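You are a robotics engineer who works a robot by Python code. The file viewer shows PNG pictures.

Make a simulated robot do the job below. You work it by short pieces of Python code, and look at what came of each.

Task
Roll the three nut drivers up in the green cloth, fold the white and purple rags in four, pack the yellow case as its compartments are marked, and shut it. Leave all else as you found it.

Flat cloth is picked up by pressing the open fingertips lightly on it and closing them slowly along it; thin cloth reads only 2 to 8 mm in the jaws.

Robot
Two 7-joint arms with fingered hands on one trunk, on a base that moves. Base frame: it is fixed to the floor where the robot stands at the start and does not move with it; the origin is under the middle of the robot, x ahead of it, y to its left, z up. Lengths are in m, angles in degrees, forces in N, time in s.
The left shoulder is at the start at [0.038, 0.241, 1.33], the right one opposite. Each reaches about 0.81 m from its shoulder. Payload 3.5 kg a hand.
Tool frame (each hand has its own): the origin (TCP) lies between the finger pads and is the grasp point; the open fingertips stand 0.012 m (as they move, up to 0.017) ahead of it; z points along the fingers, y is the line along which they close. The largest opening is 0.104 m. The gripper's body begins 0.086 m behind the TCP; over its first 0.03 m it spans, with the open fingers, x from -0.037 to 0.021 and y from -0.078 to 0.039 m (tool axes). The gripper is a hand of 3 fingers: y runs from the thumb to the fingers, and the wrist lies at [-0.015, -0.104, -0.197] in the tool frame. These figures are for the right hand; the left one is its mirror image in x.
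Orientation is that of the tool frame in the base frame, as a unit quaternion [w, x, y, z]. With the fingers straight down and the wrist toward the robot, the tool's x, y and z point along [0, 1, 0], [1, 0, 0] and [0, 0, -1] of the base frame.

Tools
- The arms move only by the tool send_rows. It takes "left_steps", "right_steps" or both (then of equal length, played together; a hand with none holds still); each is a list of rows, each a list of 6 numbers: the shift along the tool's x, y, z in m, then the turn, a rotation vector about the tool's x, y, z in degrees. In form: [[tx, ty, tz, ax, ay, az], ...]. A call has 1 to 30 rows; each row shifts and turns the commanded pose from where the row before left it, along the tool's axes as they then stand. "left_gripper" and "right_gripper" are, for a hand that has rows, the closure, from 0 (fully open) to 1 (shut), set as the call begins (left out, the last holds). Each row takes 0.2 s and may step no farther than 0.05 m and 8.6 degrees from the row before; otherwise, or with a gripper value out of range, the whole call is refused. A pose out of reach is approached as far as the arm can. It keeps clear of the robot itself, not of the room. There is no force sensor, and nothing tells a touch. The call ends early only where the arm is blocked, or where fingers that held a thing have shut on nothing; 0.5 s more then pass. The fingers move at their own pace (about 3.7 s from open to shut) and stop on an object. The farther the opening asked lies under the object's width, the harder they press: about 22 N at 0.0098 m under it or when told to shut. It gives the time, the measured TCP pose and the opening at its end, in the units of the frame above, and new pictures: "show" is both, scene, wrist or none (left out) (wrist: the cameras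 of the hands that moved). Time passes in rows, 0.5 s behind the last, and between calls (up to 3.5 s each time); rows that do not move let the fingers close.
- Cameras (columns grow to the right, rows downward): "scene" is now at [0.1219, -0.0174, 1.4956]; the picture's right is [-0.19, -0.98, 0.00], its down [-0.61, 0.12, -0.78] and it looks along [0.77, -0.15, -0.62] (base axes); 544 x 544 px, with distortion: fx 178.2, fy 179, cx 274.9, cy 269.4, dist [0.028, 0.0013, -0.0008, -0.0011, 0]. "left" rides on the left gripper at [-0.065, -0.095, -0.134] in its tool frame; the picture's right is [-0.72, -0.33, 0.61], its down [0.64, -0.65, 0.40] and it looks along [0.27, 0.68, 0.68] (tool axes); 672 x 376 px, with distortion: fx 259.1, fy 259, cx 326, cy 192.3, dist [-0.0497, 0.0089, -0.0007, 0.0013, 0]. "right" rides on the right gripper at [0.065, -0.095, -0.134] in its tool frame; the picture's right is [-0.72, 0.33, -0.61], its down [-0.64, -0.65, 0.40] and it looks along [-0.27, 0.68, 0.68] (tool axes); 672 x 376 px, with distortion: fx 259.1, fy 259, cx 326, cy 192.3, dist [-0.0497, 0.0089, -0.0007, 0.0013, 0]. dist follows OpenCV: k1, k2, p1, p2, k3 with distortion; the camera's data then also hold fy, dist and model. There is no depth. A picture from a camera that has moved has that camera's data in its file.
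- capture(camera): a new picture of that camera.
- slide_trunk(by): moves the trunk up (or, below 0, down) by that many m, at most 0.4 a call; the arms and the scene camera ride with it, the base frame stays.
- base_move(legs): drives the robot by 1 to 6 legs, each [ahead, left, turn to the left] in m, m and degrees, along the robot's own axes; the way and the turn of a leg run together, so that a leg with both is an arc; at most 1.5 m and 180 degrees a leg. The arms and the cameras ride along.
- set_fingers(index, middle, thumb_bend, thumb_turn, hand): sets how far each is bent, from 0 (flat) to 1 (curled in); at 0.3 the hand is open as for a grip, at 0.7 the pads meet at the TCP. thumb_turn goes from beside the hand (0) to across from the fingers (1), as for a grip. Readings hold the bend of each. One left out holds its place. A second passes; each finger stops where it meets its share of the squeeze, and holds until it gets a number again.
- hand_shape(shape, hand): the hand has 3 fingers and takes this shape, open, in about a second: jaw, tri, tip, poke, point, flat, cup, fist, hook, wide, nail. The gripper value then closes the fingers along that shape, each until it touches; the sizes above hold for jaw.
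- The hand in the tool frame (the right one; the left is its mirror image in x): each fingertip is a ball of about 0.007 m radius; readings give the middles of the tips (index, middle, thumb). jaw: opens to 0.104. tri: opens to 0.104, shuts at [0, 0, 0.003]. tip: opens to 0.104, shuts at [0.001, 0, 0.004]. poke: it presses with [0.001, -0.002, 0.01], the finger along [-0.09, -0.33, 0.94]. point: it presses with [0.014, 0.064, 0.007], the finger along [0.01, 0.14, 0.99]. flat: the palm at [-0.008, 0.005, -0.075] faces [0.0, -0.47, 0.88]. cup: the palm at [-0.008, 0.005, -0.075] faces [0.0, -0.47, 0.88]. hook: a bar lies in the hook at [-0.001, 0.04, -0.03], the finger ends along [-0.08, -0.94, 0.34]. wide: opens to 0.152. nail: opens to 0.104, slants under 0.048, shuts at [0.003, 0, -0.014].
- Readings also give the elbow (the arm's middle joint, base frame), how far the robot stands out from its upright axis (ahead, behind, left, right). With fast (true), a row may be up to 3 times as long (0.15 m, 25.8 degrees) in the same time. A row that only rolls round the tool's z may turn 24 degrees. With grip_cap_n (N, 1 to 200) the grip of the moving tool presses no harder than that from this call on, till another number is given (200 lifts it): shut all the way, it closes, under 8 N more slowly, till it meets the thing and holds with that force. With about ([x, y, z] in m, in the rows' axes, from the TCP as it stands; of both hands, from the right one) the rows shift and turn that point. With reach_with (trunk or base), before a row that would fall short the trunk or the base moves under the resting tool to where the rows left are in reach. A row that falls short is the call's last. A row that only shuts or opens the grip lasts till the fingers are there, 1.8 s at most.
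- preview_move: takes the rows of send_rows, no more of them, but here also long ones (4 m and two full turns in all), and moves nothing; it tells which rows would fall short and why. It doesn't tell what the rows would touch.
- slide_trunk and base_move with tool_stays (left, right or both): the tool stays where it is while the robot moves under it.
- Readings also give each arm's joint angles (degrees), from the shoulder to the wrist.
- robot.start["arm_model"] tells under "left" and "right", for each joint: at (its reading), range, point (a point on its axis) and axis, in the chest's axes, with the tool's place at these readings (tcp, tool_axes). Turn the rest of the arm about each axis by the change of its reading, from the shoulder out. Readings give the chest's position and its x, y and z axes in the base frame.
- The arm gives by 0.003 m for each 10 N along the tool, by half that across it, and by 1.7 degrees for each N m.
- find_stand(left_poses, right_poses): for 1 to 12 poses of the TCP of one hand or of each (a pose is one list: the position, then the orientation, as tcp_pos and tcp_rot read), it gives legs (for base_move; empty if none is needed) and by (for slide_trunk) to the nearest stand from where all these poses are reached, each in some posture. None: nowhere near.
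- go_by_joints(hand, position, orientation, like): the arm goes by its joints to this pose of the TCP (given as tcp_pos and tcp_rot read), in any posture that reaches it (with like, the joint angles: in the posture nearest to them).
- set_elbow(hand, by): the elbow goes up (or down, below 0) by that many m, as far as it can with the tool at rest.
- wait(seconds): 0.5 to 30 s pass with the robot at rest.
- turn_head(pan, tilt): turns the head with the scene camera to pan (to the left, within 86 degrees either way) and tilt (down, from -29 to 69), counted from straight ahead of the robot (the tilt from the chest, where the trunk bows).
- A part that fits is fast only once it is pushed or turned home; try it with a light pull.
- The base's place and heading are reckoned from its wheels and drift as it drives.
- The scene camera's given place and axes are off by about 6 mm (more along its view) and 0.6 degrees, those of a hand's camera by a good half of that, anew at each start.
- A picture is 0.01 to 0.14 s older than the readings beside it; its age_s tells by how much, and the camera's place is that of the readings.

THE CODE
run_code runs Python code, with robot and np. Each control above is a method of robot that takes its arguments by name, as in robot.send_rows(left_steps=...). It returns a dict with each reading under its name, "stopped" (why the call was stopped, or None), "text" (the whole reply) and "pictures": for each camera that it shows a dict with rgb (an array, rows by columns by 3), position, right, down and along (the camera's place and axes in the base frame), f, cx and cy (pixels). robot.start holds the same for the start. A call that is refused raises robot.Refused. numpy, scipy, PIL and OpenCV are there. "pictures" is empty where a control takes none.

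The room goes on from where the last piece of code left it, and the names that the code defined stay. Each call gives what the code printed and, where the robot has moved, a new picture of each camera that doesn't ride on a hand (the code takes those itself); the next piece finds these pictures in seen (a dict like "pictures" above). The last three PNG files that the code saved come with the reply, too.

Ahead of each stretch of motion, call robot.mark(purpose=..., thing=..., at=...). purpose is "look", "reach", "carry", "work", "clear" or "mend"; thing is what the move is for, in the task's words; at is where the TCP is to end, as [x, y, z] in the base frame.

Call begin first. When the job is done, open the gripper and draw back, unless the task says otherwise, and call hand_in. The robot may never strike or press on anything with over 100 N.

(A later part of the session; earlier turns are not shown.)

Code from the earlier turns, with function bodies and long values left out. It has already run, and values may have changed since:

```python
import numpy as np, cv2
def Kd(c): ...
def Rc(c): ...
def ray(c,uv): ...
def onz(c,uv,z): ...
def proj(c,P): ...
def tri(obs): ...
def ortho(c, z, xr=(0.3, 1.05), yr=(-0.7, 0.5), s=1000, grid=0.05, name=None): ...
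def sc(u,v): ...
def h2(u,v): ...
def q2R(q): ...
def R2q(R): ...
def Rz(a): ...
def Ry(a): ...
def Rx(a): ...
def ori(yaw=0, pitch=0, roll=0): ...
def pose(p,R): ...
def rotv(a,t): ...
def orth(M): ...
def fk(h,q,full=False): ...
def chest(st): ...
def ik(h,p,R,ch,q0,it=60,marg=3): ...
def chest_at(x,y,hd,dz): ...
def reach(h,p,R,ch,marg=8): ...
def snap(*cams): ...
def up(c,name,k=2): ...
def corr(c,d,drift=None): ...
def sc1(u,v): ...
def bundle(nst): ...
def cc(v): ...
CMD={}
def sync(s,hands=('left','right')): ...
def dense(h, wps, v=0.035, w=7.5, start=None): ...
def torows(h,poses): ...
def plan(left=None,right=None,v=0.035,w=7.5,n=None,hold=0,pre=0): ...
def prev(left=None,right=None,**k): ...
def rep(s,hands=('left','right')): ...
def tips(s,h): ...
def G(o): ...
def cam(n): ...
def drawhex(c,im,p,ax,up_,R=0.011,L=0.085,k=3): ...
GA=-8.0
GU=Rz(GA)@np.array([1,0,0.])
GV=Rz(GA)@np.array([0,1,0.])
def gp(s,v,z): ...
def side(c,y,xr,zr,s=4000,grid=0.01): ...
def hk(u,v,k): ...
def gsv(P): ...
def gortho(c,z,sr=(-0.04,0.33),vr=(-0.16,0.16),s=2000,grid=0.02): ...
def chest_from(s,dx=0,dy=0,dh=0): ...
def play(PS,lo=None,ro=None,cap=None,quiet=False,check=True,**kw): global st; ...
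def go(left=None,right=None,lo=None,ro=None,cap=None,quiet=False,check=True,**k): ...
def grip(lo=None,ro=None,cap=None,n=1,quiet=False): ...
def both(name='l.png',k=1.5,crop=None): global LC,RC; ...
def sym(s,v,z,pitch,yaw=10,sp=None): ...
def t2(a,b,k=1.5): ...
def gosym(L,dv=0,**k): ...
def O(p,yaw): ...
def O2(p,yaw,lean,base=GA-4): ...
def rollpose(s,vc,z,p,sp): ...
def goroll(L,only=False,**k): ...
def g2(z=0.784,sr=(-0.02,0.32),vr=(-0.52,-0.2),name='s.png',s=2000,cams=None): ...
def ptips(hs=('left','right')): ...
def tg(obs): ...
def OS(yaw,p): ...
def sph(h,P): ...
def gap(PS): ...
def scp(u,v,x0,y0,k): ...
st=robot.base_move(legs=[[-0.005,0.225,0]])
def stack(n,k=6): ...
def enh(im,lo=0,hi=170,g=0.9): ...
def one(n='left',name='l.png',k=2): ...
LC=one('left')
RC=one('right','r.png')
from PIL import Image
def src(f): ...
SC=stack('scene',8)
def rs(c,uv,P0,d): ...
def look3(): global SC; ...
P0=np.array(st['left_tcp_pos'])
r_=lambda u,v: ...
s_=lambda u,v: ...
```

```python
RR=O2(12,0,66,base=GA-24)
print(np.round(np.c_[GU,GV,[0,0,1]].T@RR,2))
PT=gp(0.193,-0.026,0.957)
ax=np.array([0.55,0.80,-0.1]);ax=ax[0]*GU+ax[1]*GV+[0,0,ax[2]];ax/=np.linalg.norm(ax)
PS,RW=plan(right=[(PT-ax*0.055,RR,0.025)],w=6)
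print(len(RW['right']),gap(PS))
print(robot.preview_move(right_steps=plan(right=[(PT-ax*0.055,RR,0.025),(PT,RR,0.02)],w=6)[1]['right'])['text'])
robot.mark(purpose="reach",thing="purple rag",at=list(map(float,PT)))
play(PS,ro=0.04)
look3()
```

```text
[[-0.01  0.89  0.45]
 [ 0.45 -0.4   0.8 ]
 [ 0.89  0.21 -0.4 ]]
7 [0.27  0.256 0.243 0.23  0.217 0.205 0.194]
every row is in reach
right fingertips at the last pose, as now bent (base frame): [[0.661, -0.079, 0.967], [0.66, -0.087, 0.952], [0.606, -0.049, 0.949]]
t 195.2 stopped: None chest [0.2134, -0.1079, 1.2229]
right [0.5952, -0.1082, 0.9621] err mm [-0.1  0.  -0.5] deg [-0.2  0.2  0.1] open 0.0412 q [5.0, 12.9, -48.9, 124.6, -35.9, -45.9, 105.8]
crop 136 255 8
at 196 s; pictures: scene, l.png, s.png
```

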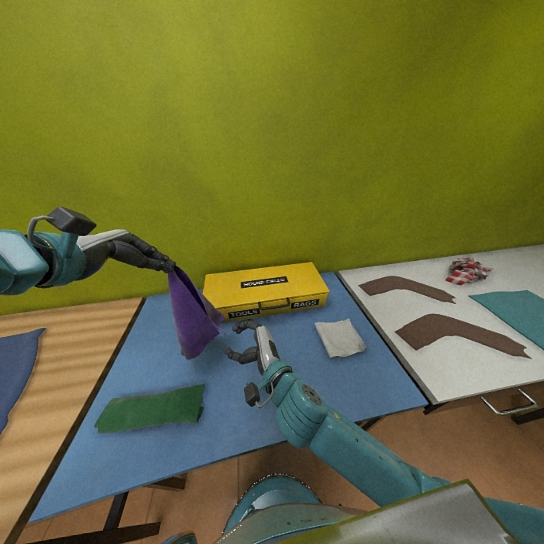

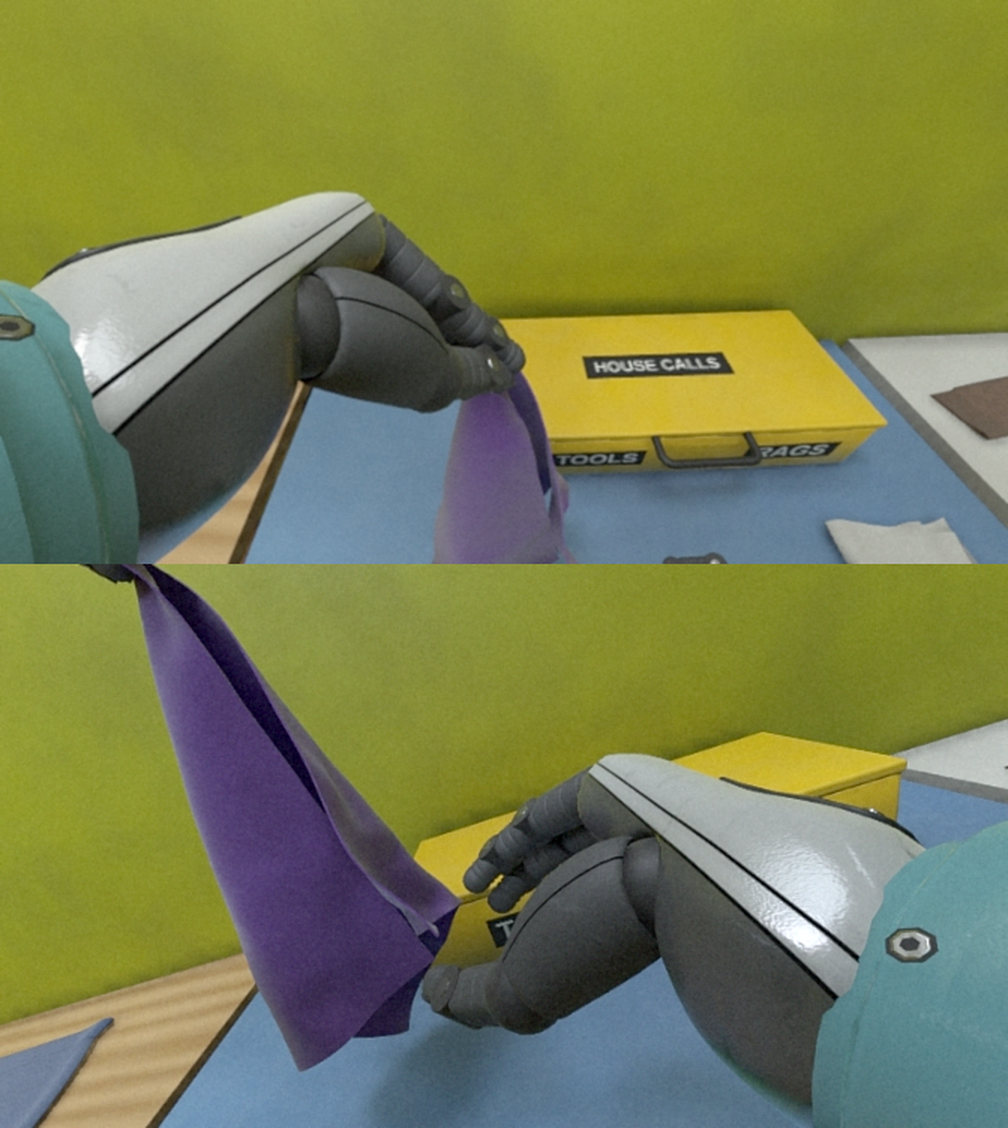

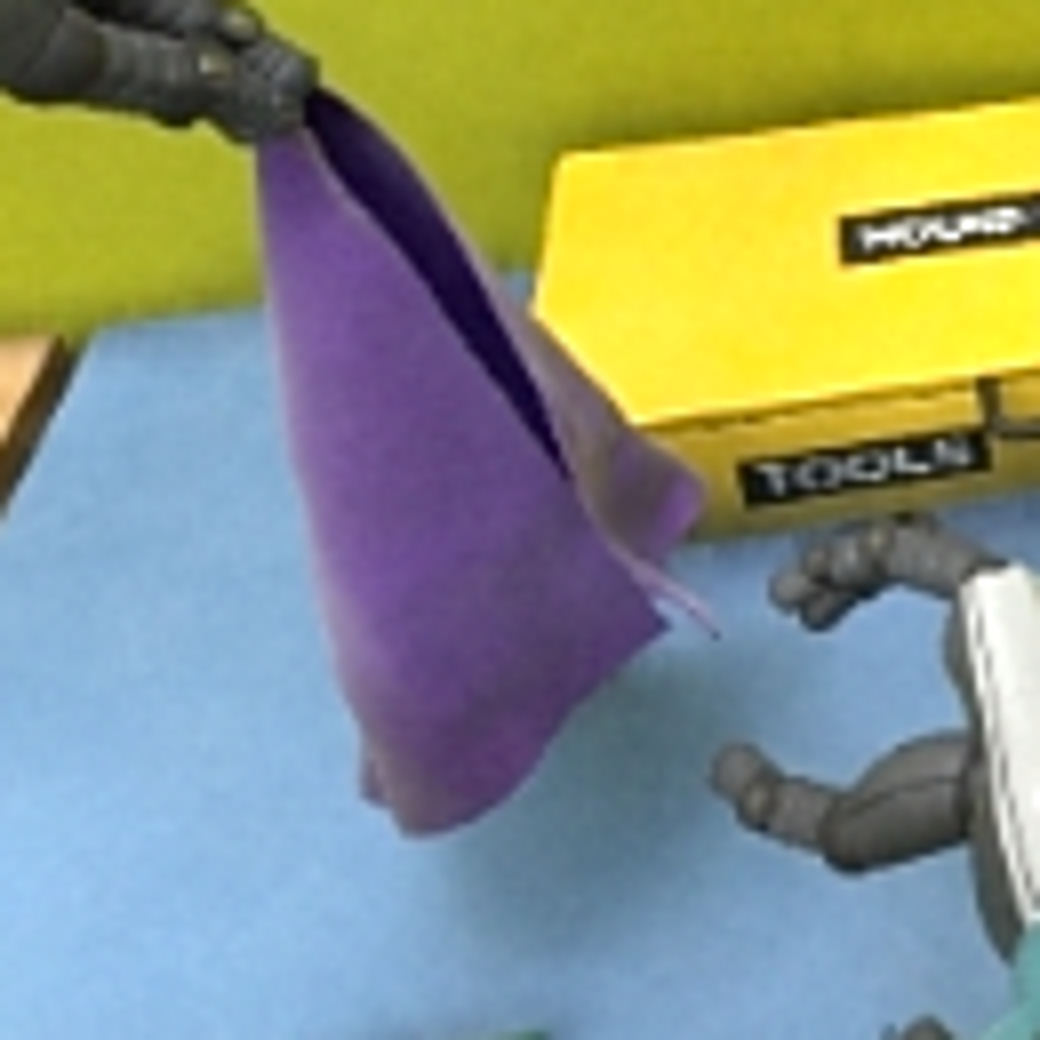

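```python
look3()
Image.fromarray(enh(RC['rgb'][160:340,200:380],0,140,0.8)).resize((1080,1080),Image.BICUBIC).save('r.png')
```

```text
crop 136 255 8
at 196 s; pictures: l.png, s.png, r.png
```

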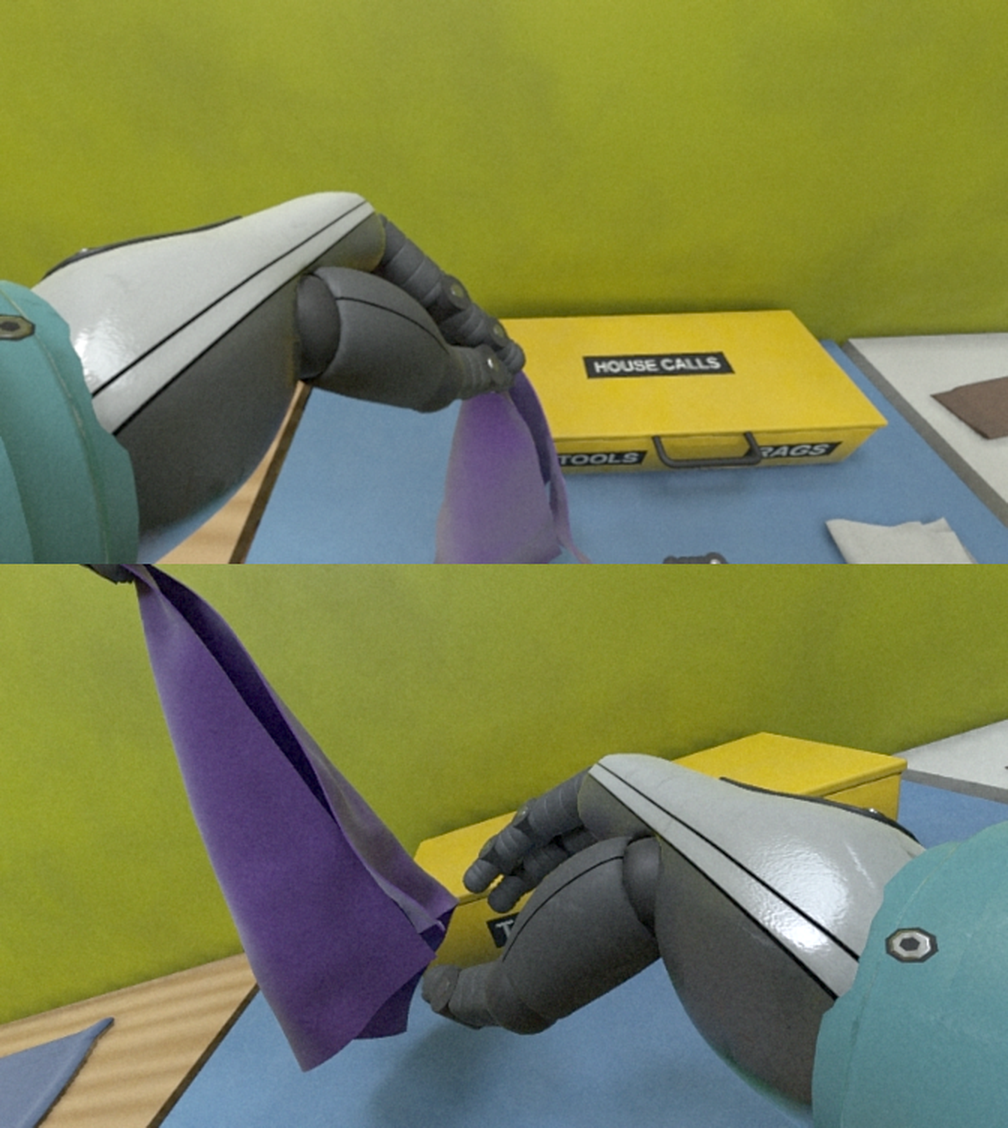

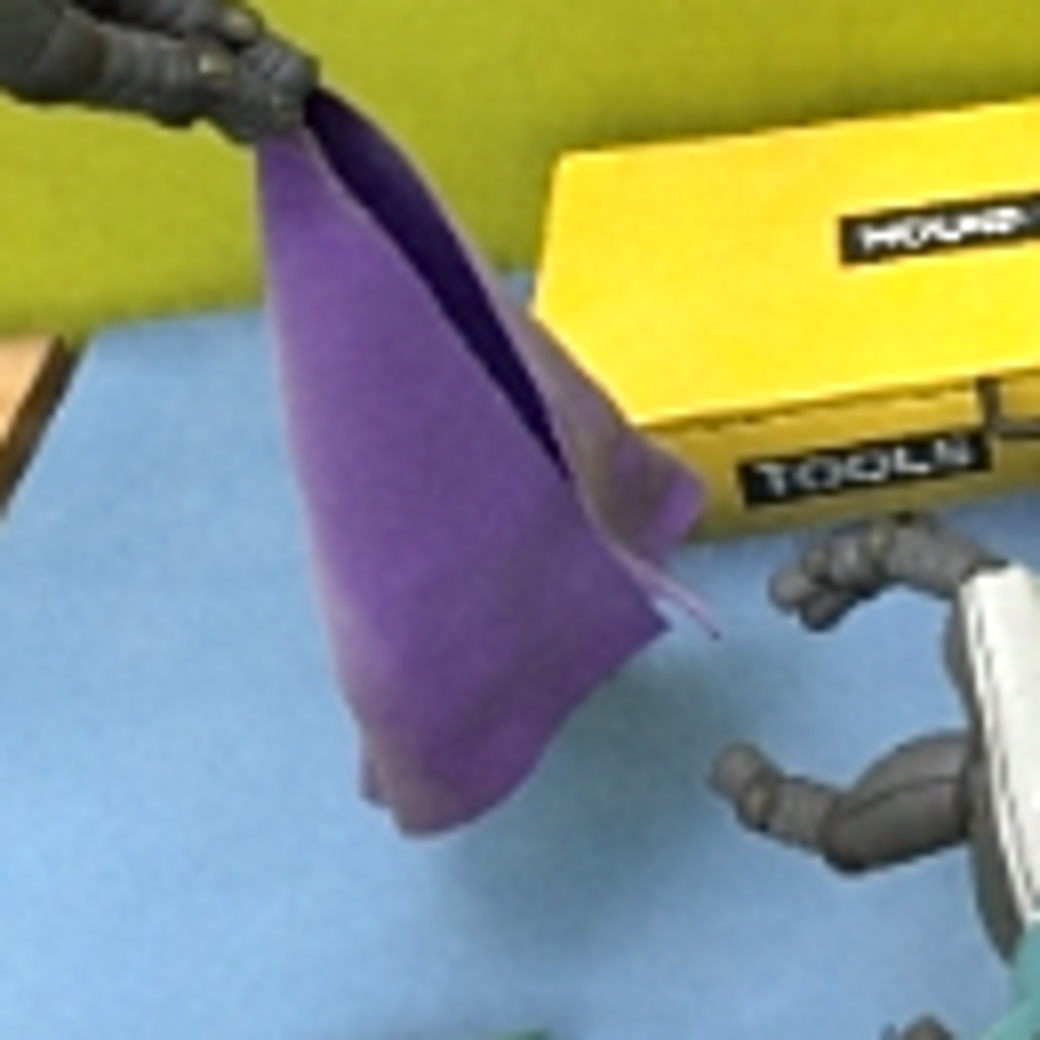

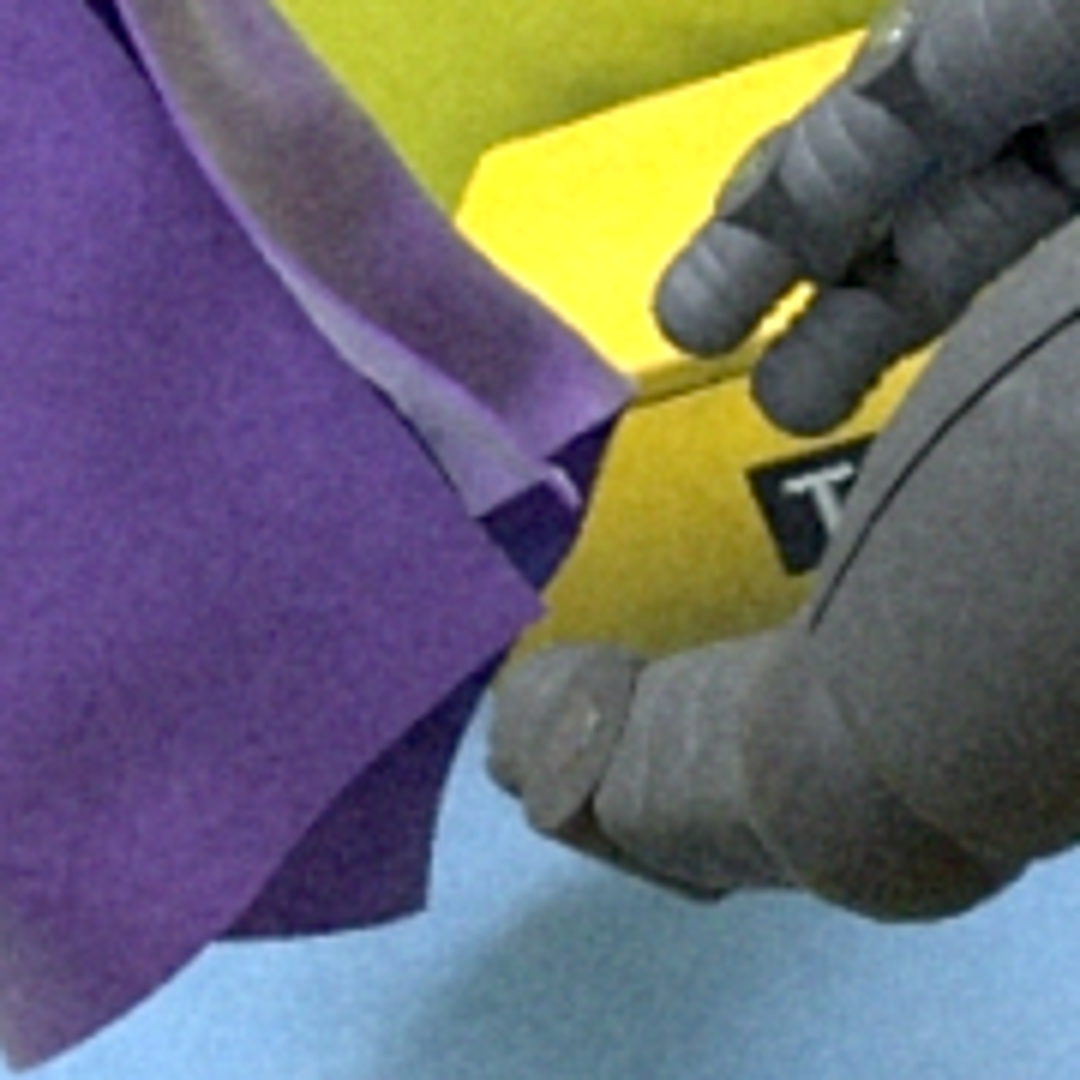

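```python
r_=lambda u,v:scp(u,v,200,160,6)
for nm,a,b in(('corner?',(717,637),(578,505)),('corner?',(717,637),(480,515)),('inner',(668,627),(545,607)),('farfold',(706,490),(636,385)),('hem',(605,545),(330,345)),('hem',(570,475),(130,55)),('idx',(792,590),(705,300)),('thumb',(737,770),(545,700))):
    print(nm,end=' ');P=tg([(SC,s_(*a)),(RC,r_(*b))]);print('   d',np.linalg.norm(P-P0).round(3))
ptips(('right',))
```

```text
corner? [ 0.1882 -0.0481  0.9519] [0.0005, 0.0005]
   d 0.234
corner? [ 0.1777 -0.0458  0.963 ] [0.0049, 0.0049]
   d 0.224
inner [ 0.2208 -0.023   0.9147] [0.0009, 0.0009]
   d 0.26
farfold [ 0.2772 -0.0348  0.9195] [0.0011, 0.0011]
   d 0.264
hem [ 0.2178 -0.0124  0.9712] [0.0004, 0.0004]
   d 0.203
hem [ 0.2055 -0.0131  1.0233] [0.0007, 0.0007]
   d 0.153
idx [ 0.1836 -0.0759  0.9777] [0.0003, 0.0003]
   d 0.222
thumb [ 0.1311 -0.0591  0.9677] [0.0002, 0.0002]
   d 0.238
[[0.1886, -0.076, 0.9718], [0.1893, -0.0841, 0.9561], [0.1386, -0.0574, 0.9545]]
at 196 s; pictures: none, as the robot has not moved
```

```python
PT=gp(0.201,-0.034,0.956)
robot.mark(purpose="reach",thing="purple rag",at=list(map(float,PT)))
go(right=[(PT,RR,0.015)],ro=0.03)
grip(ro=0,cap=15)
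look3()
```

```text
t 197.1 stopped: None chest [0.2132, -0.1077, 1.2228]
right [0.6392, -0.077, 0.9554] err mm [ 0.1 -0.1 -0.6] deg [-0.3  0.3  0.4] open 0.0272 q [11.9, 6.0, -49.0, 113.3, -35.2, -44.2, 106.3]
t 198.8 stopped: None chest [0.2133, -0.1076, 1.2228]
right [0.639, -0.0772, 0.9554] err mm [-0.1 -0.3 -0.6] deg [-0.3  0.3  0.4] open 0.0 q [11.9, 6.1, -49.0, 113.4, -35.2, -44.2, 106.3]
crop 135 255 8
at 200 s; pictures: scene, l.png, s.png
```

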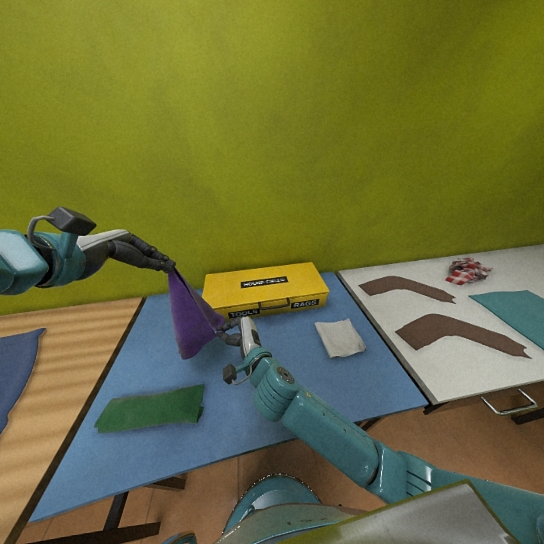

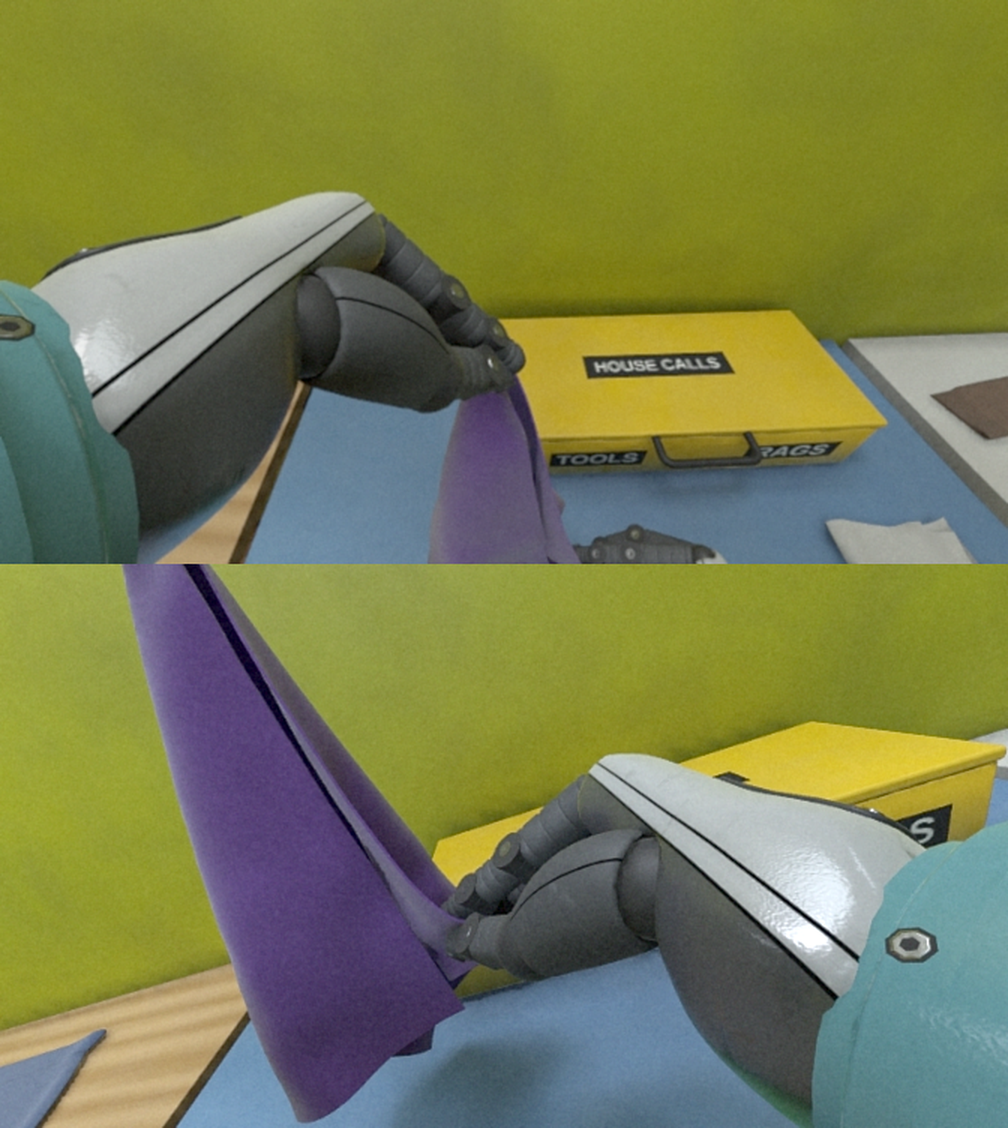

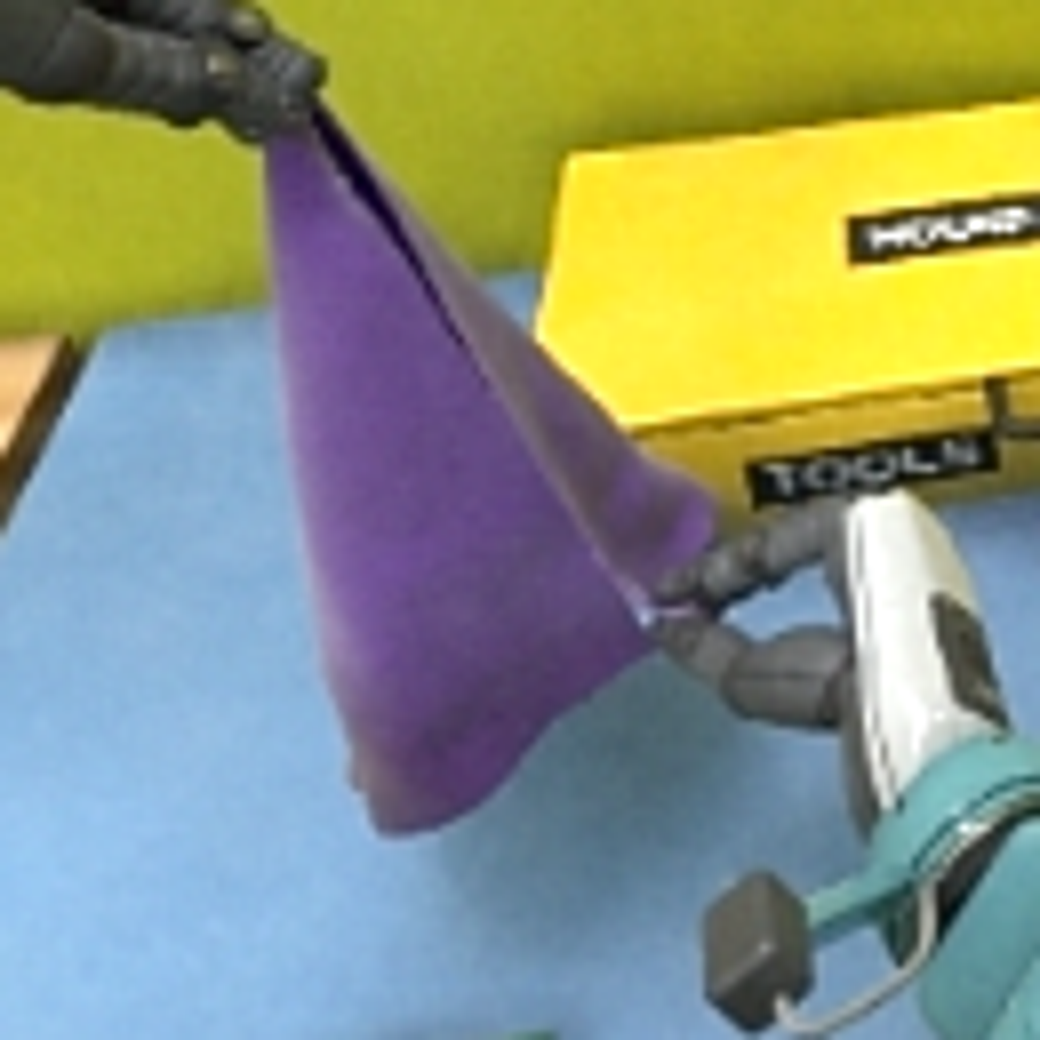

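```python
VC=-0.14
RL2=O2(0,0,-35,base=GA);RR2=O2(0,0,40,base=GA)
pl0,pr0=CMD['left'][0],CMD['right'][0]
PS,RW=plan(left=[(gp(0.23,0.0,1.14),O2(3,0,-38,base=GA+10),0.02),(gp(0.24,VC+0.11,1.075),RL2,0.02)],
           right=[(gp(0.215,-0.15,0.995),O2(6,0,53,base=GA-12),0.025),(gp(0.24,VC-0.11,1.075),RR2,0.025)],w=6,hold=1)
print(len(RW['left']),gap(PS),[round(float(np.linalg.norm(a[0]-b[0])),3) for a,b in zip(PS['left'],PS['right'])])
print(robot.preview_move(left_steps=RW['left'],right_steps=RW['right'])['text'])
```

```text
12 [0.172 0.169 0.166 0.162 0.159 0.157 0.156 0.157 0.161 0.169 0.18  0.18 ] [0.218, 0.212, 0.207, 0.202, 0.199, 0.197, 0.196, 0.197, 0.201, 0.209, 0.22, 0.22]
every row is in reach
left fingertips at the last pose, as now bent (base frame): [[0.677, -0.086, 1.076], [0.682, -0.073, 1.064], [0.677, -0.078, 1.071]]
right fingertips at the last pose, as now bent (base frame): [[0.651, -0.292, 1.073], [0.649, -0.303, 1.065], [0.642, -0.296, 1.07]]
at 200 s; pictures: scene
```

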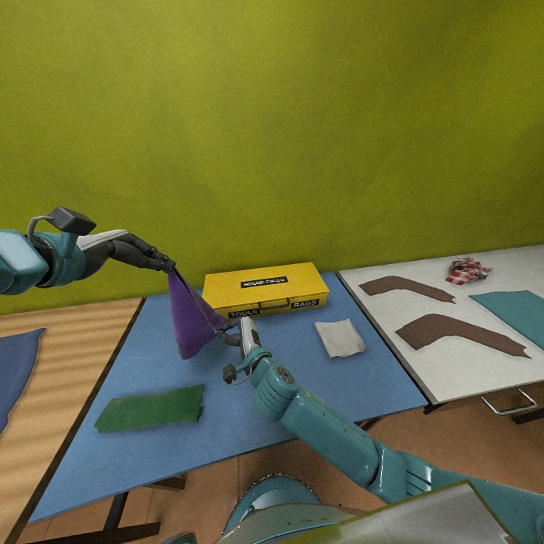

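```python
robot.mark(purpose="work",thing="purple rag",at=list(map(float,gp(0.24,VC-0.11,1.075))))
play(PS)
```

```text
t 203.1 stopped: None chest [0.2132, -0.1074, 1.223]
left [0.6793, -0.078, 1.0741] err mm [ 1.   0.4 -0.9] deg [-0.1 -0.   0.1] open 0.0 q [64.3, 42.5, -49.1, 119.9, 55.9, -71.3, 74.8]
right [0.6478, -0.2961, 1.075] err mm [0.1 0.2 0. ] deg [0.1 0.1 0. ] open 0.0 q [52.4, 52.1, -36.5, 123.3, 61.5, -66.0, 71.0]
at 203 s; pictures: scene
```

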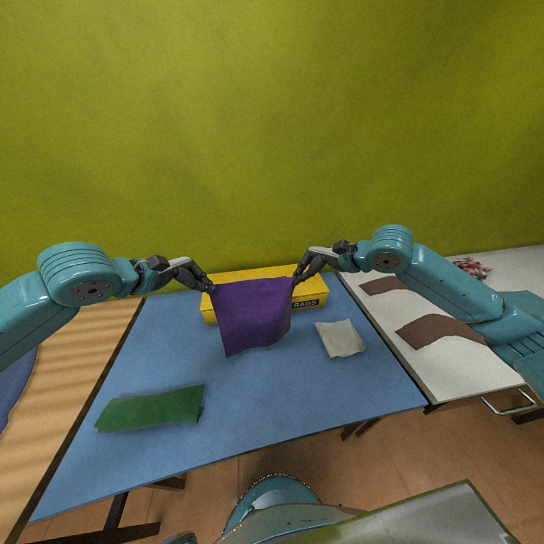

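```python
both();SC=stack('scene',3)
Image.fromarray(enh(SC['rgb'][250:400,190:370])).resize((1080,900),Image.BICUBIC).save('s.png')
```

```text
at 206 s; pictures: l.png, s.png
```

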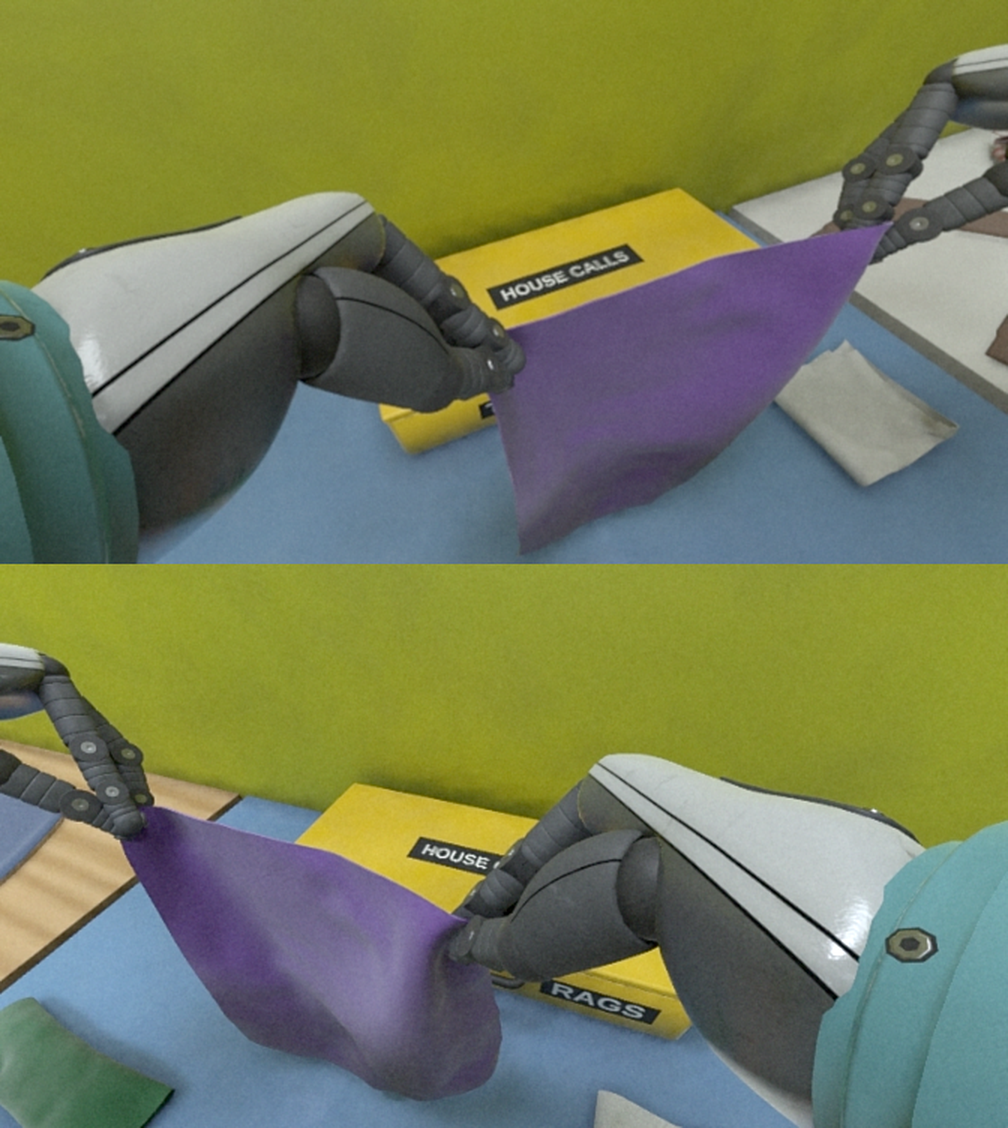

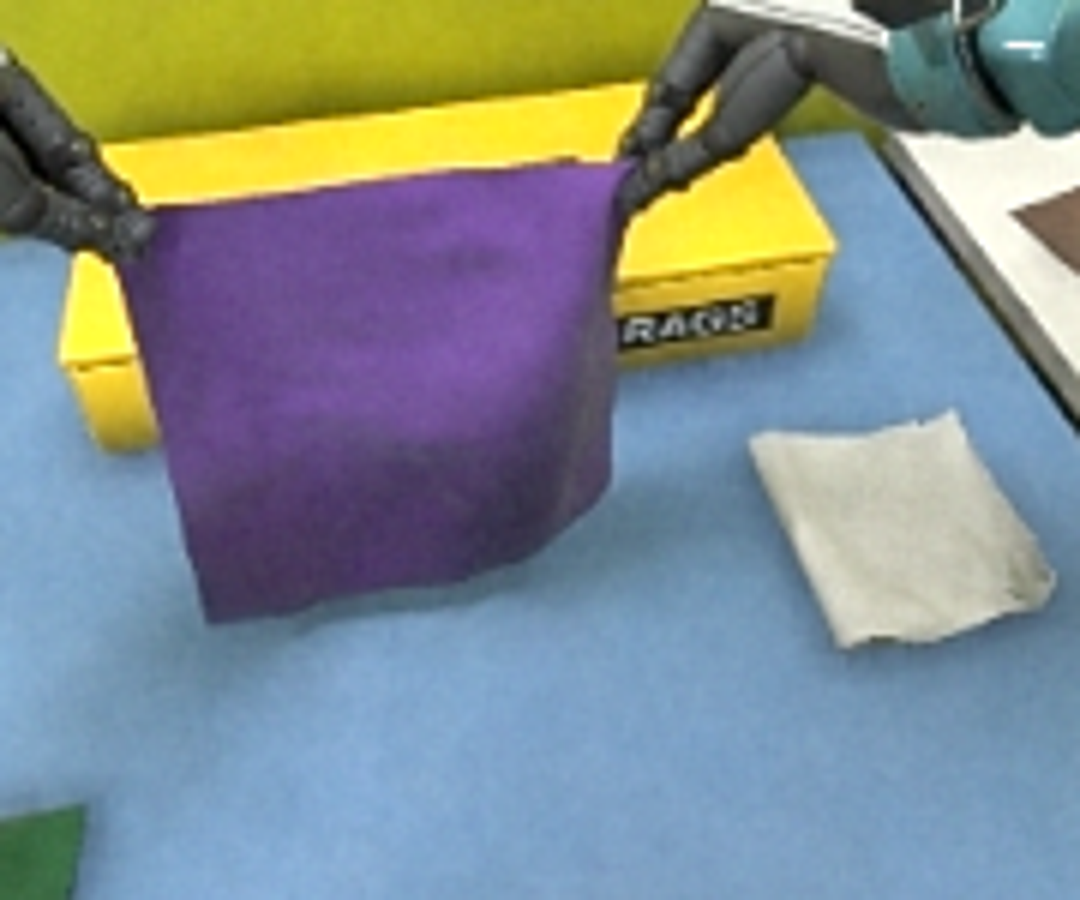

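```python
both();SC=stack('scene',3)
Image.fromarray(enh(SC['rgb'][250:400,190:370])).resize((1080,900),Image.BICUBIC).save('s.png')
a=enh(LC['rgb'][120:376,310:630],0,160,0.8);b=enh(RC['rgb'][140:376,50:370],0,160,0.8)
Image.fromarray(np.vstack([a,b])).resize((800,int(492*2.5)),Image.BICUBIC).save('l.png')
ptips()
```

```text
[[0.2404, -0.0369, 1.0754], [0.2428, -0.0233, 1.064], [0.2379, -0.0295, 1.0713], [0.242, -0.2446, 1.0734], [0.2415, -0.2561, 1.0658], [0.2343, -0.2497, 1.0703]]
at 206 s; pictures: s.png, l.png
```

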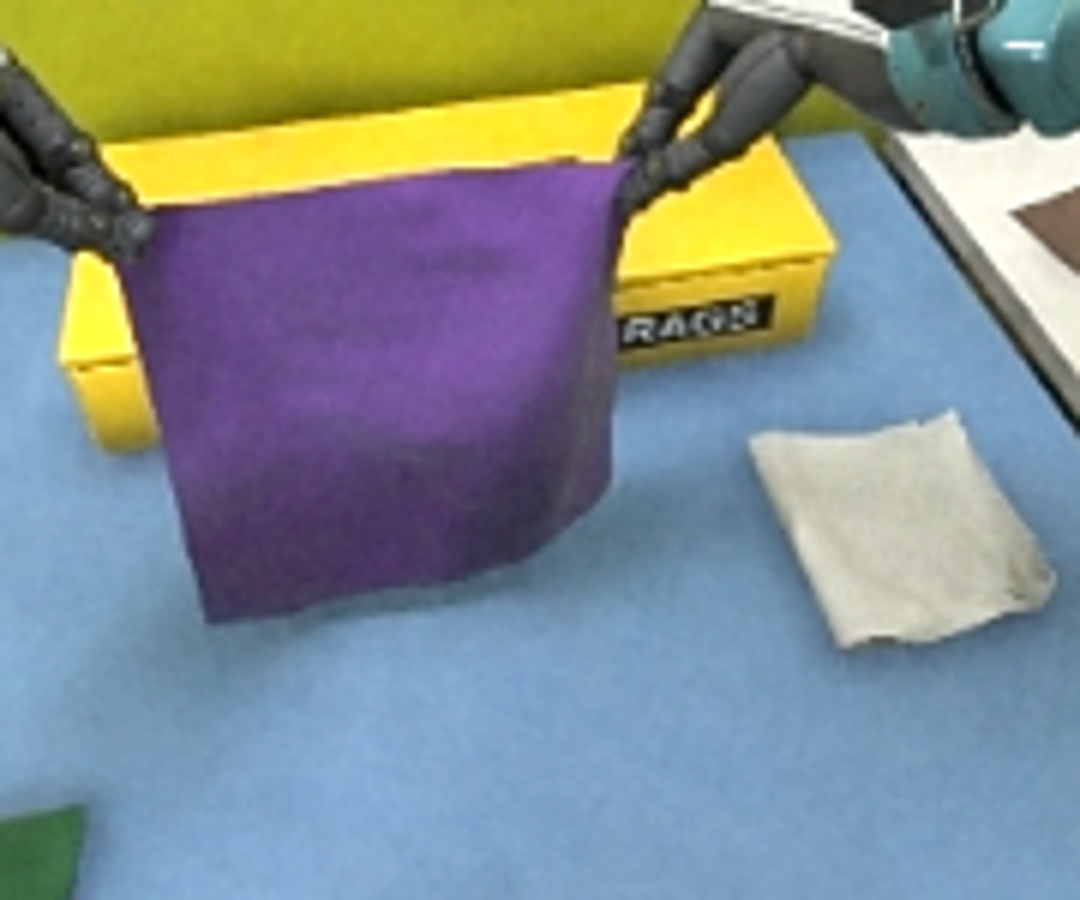

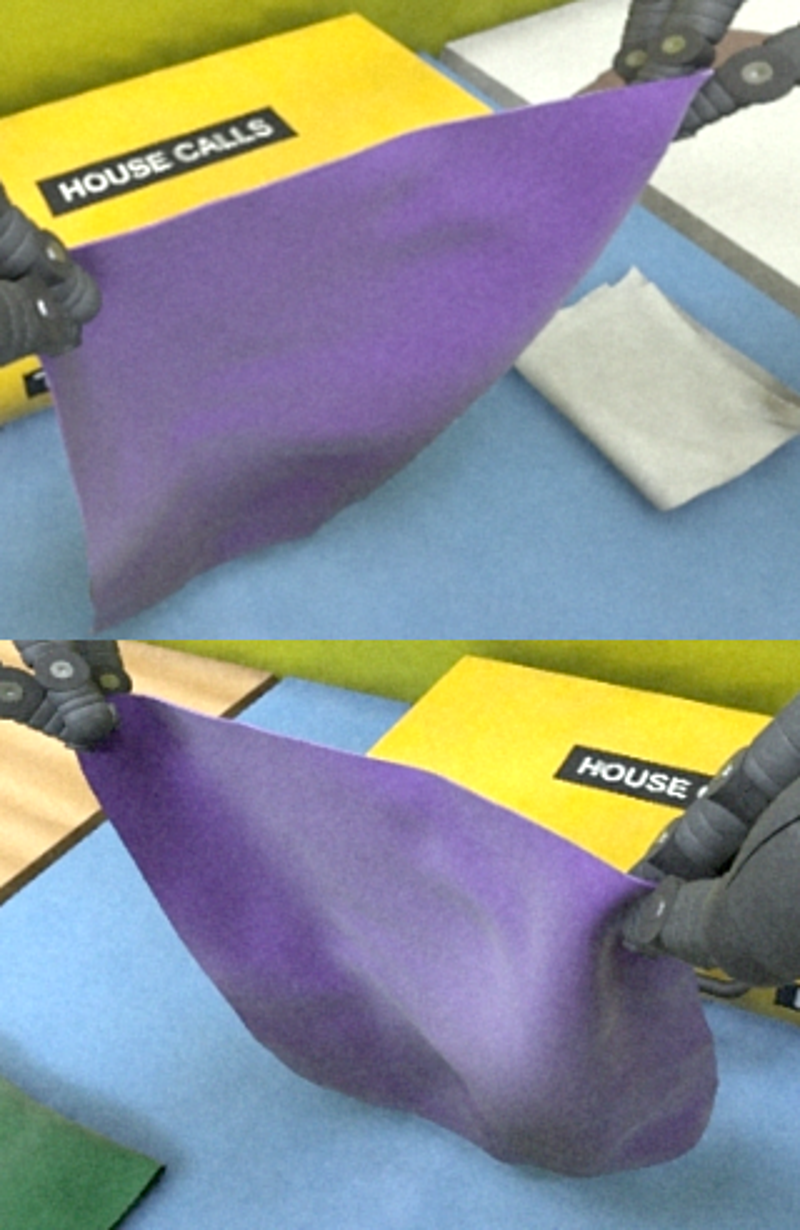

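```python
s_=lambda u,v:scp(u,v,190,250,6); l_=lambda u,v:scp(u,v,310,120,2.5); r_=lambda u,v:scp(u,v-640,50,140,2.5)
print('BL');tg([(SC,s_(207,622)),(LC,l_(95,634))])
print('BL r?');tg([(SC,s_(207,622)),(RC,r_(250,1025))])
print('BR');tg([(SC,s_(610,485)),(RC,r_(718,1080))]);tg([(SC,s_(610,485)),(RC,r_(705,1145))])
print('topkink');tg([(LC,l_(410,132)),(RC,r_(430,771))])
print('TRtip');tg([(SC,s_(638,158)),(LC,l_(713,70))])
```

```text
BL
[ 0.2091 -0.0207  0.8177] [0.0, 0.0]
BL r?
[ 0.2002 -0.0207  0.8677] [0.0183, 0.0183]
BR
[ 0.3111 -0.2631  0.7414] [0.014, 0.014]
[ 0.2642 -0.2606  0.7958] [0.0008, 0.0008]
topkink
[ 0.2619 -0.1603  1.0738] [0.001, 0.001]
TRtip
[ 0.2349 -0.2492  1.0885] [0.0006, 0.0006]
at 206 s; pictures: none, as the robot has not moved
```

```python
robot.mark(purpose="work",thing="purple rag",at=list(map(float,gp(0.275,VC-0.113,1.085))))
RL2=O2(0,0,-30,base=GA);RR2=O2(0,0,10,base=GA)
PS,RW=plan(left=[(gp(0.275,VC+0.111,1.08),RL2,0.012)],right=[(gp(0.275,VC-0.113,1.085),RR2,0.012)],w=5,hold=1)
print(gap(PS));play(PS)
```

```text
[0.181 0.181 0.182 0.182 0.174 0.162 0.15  0.15 ]
t 207.8 stopped: None chest [0.2134, -0.1077, 1.2221]
left [0.7141, -0.0824, 1.08] err mm [ 1.  -0.1  0. ] deg [-0.  -0.2 -0. ] open 0.0 q [71.1, 38.0, -52.7, 110.8, 56.6, -74.1, 69.9]
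right [0.6819, -0.3035, 1.085] err mm [-0.   0.6  0. ] deg [0.  0.1 0.2] open 0.0 q [75.5, 37.5, -51.8, 112.7, 52.1, -94.6, 63.3]
at 208 s; pictures: scene
```

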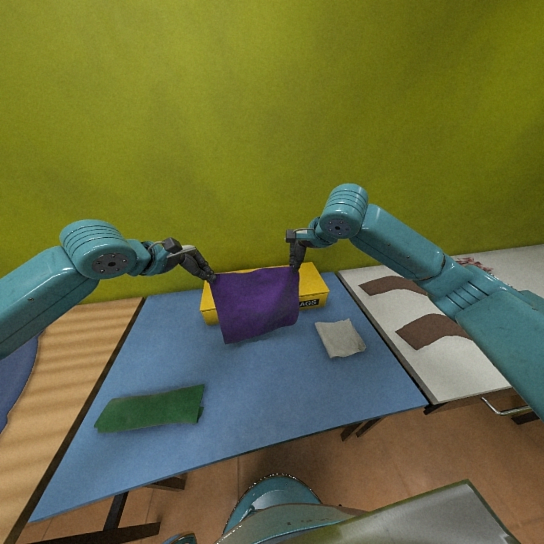

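```python
both();SC=stack('scene',3)
Image.fromarray(enh(SC['rgb'][240:390,190:370])).resize((1080,900),Image.BICUBIC).save('s.png')
```

```text
at 209 s; pictures: l.png, s.png
```

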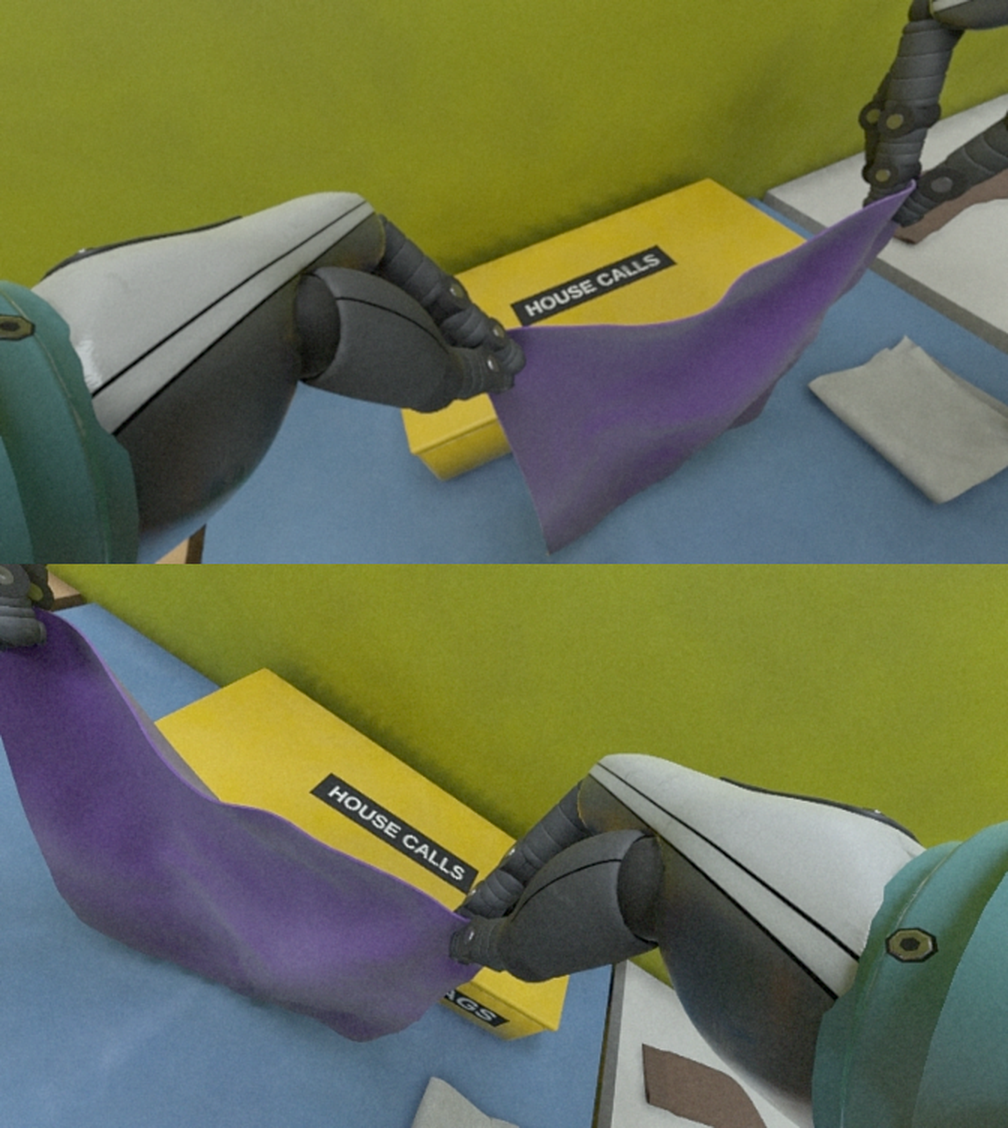

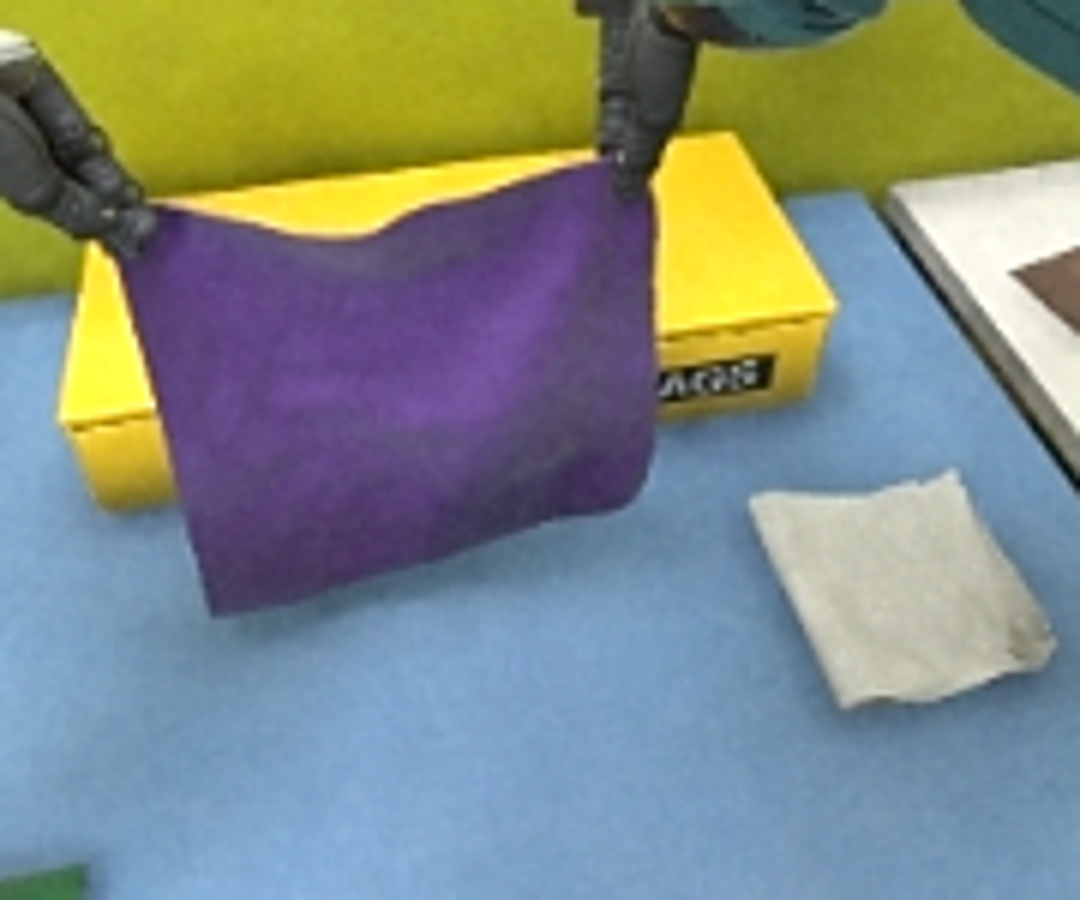

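```python
def two(wps,half=0.117,vc=None,ll=-25,lr=12,dzr=0.003):
    vc=VC if vc is None else vc
    L=[(gp(s,vc+half,z),O2(p,0,ll,base=GA),sp) for s,z,p,sp in wps]
    R=[(gp(s,vc-half,z+dzr),O2(p,0,lr,base=GA),sp) for s,z,p,sp in wps]
    return L,R
L,R=two([(0.262,1.05,3,0.016),(0.215,0.995,8,0.022),(0.14,0.92,8,0.025),(0.08,0.872,3,0.022),(0.04,0.855,0,0.016)])
PS,RW=plan(L,R,hold=1);print(len(RW['left']),gap(PS))
print(robot.preview_move(left_steps=RW['left'],right_steps=RW['right'])['text'])
```

```text
17 [0.152 0.152 0.153 0.153 0.152 0.152 0.152 0.152 0.152 0.152 0.152 0.152 0.152 0.152 0.152 0.152 0.152]
right hand would fall short: row 13, 14, 15, 16 (row 13: joint 4 at its end (1 is at the shoulder); short by 0.021 m and 1.0 degrees; the last pose is in reach with the trunk moved by 0.05 m; with reach_with the robot looks for a place from which the rows are in reach)
left fingertips at the last pose, as now bent (base frame): [[0.48, -0.051, 0.855], [0.485, -0.036, 0.846], [0.479, -0.043, 0.852]]
right fingertips at the last pose, as now bent (base frame): [[0.451, -0.272, 0.855], [0.449, -0.286, 0.853], [0.443, -0.277, 0.854]]
at 209 s; pictures: scene
```

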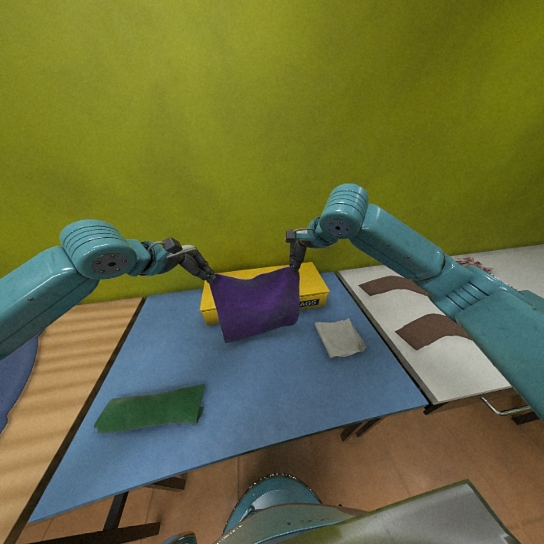

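```python
for pe in(-10,-15,-20):
    L,R=two([(0.262,1.05,0,0.016),(0.215,0.995,0,0.022),(0.14,0.92,pe*0.4,0.025),(0.08,0.872,pe*0.8,0.022),(0.045,0.858,pe,0.016)])
    PS,RW=plan(L,R,hold=1)
    t=robot.preview_move(left_steps=RW['left'],right_steps=RW['right'])['text'];print(pe,t.split('\n')[0])
    if 'every row is in reach' in t:break
```

```text
-10 right hand would fall short: row 16 (row 16: joint 4 at its end (1 is at the shoulder); short by 0.008 m and 0.0 degrees; the last pose is in reach with the trunk moved by 0.05 m; with reach_with the robot looks for a place from which the rows are in reach)
-15 every row is in reach
at 209 s; pictures: scene
```

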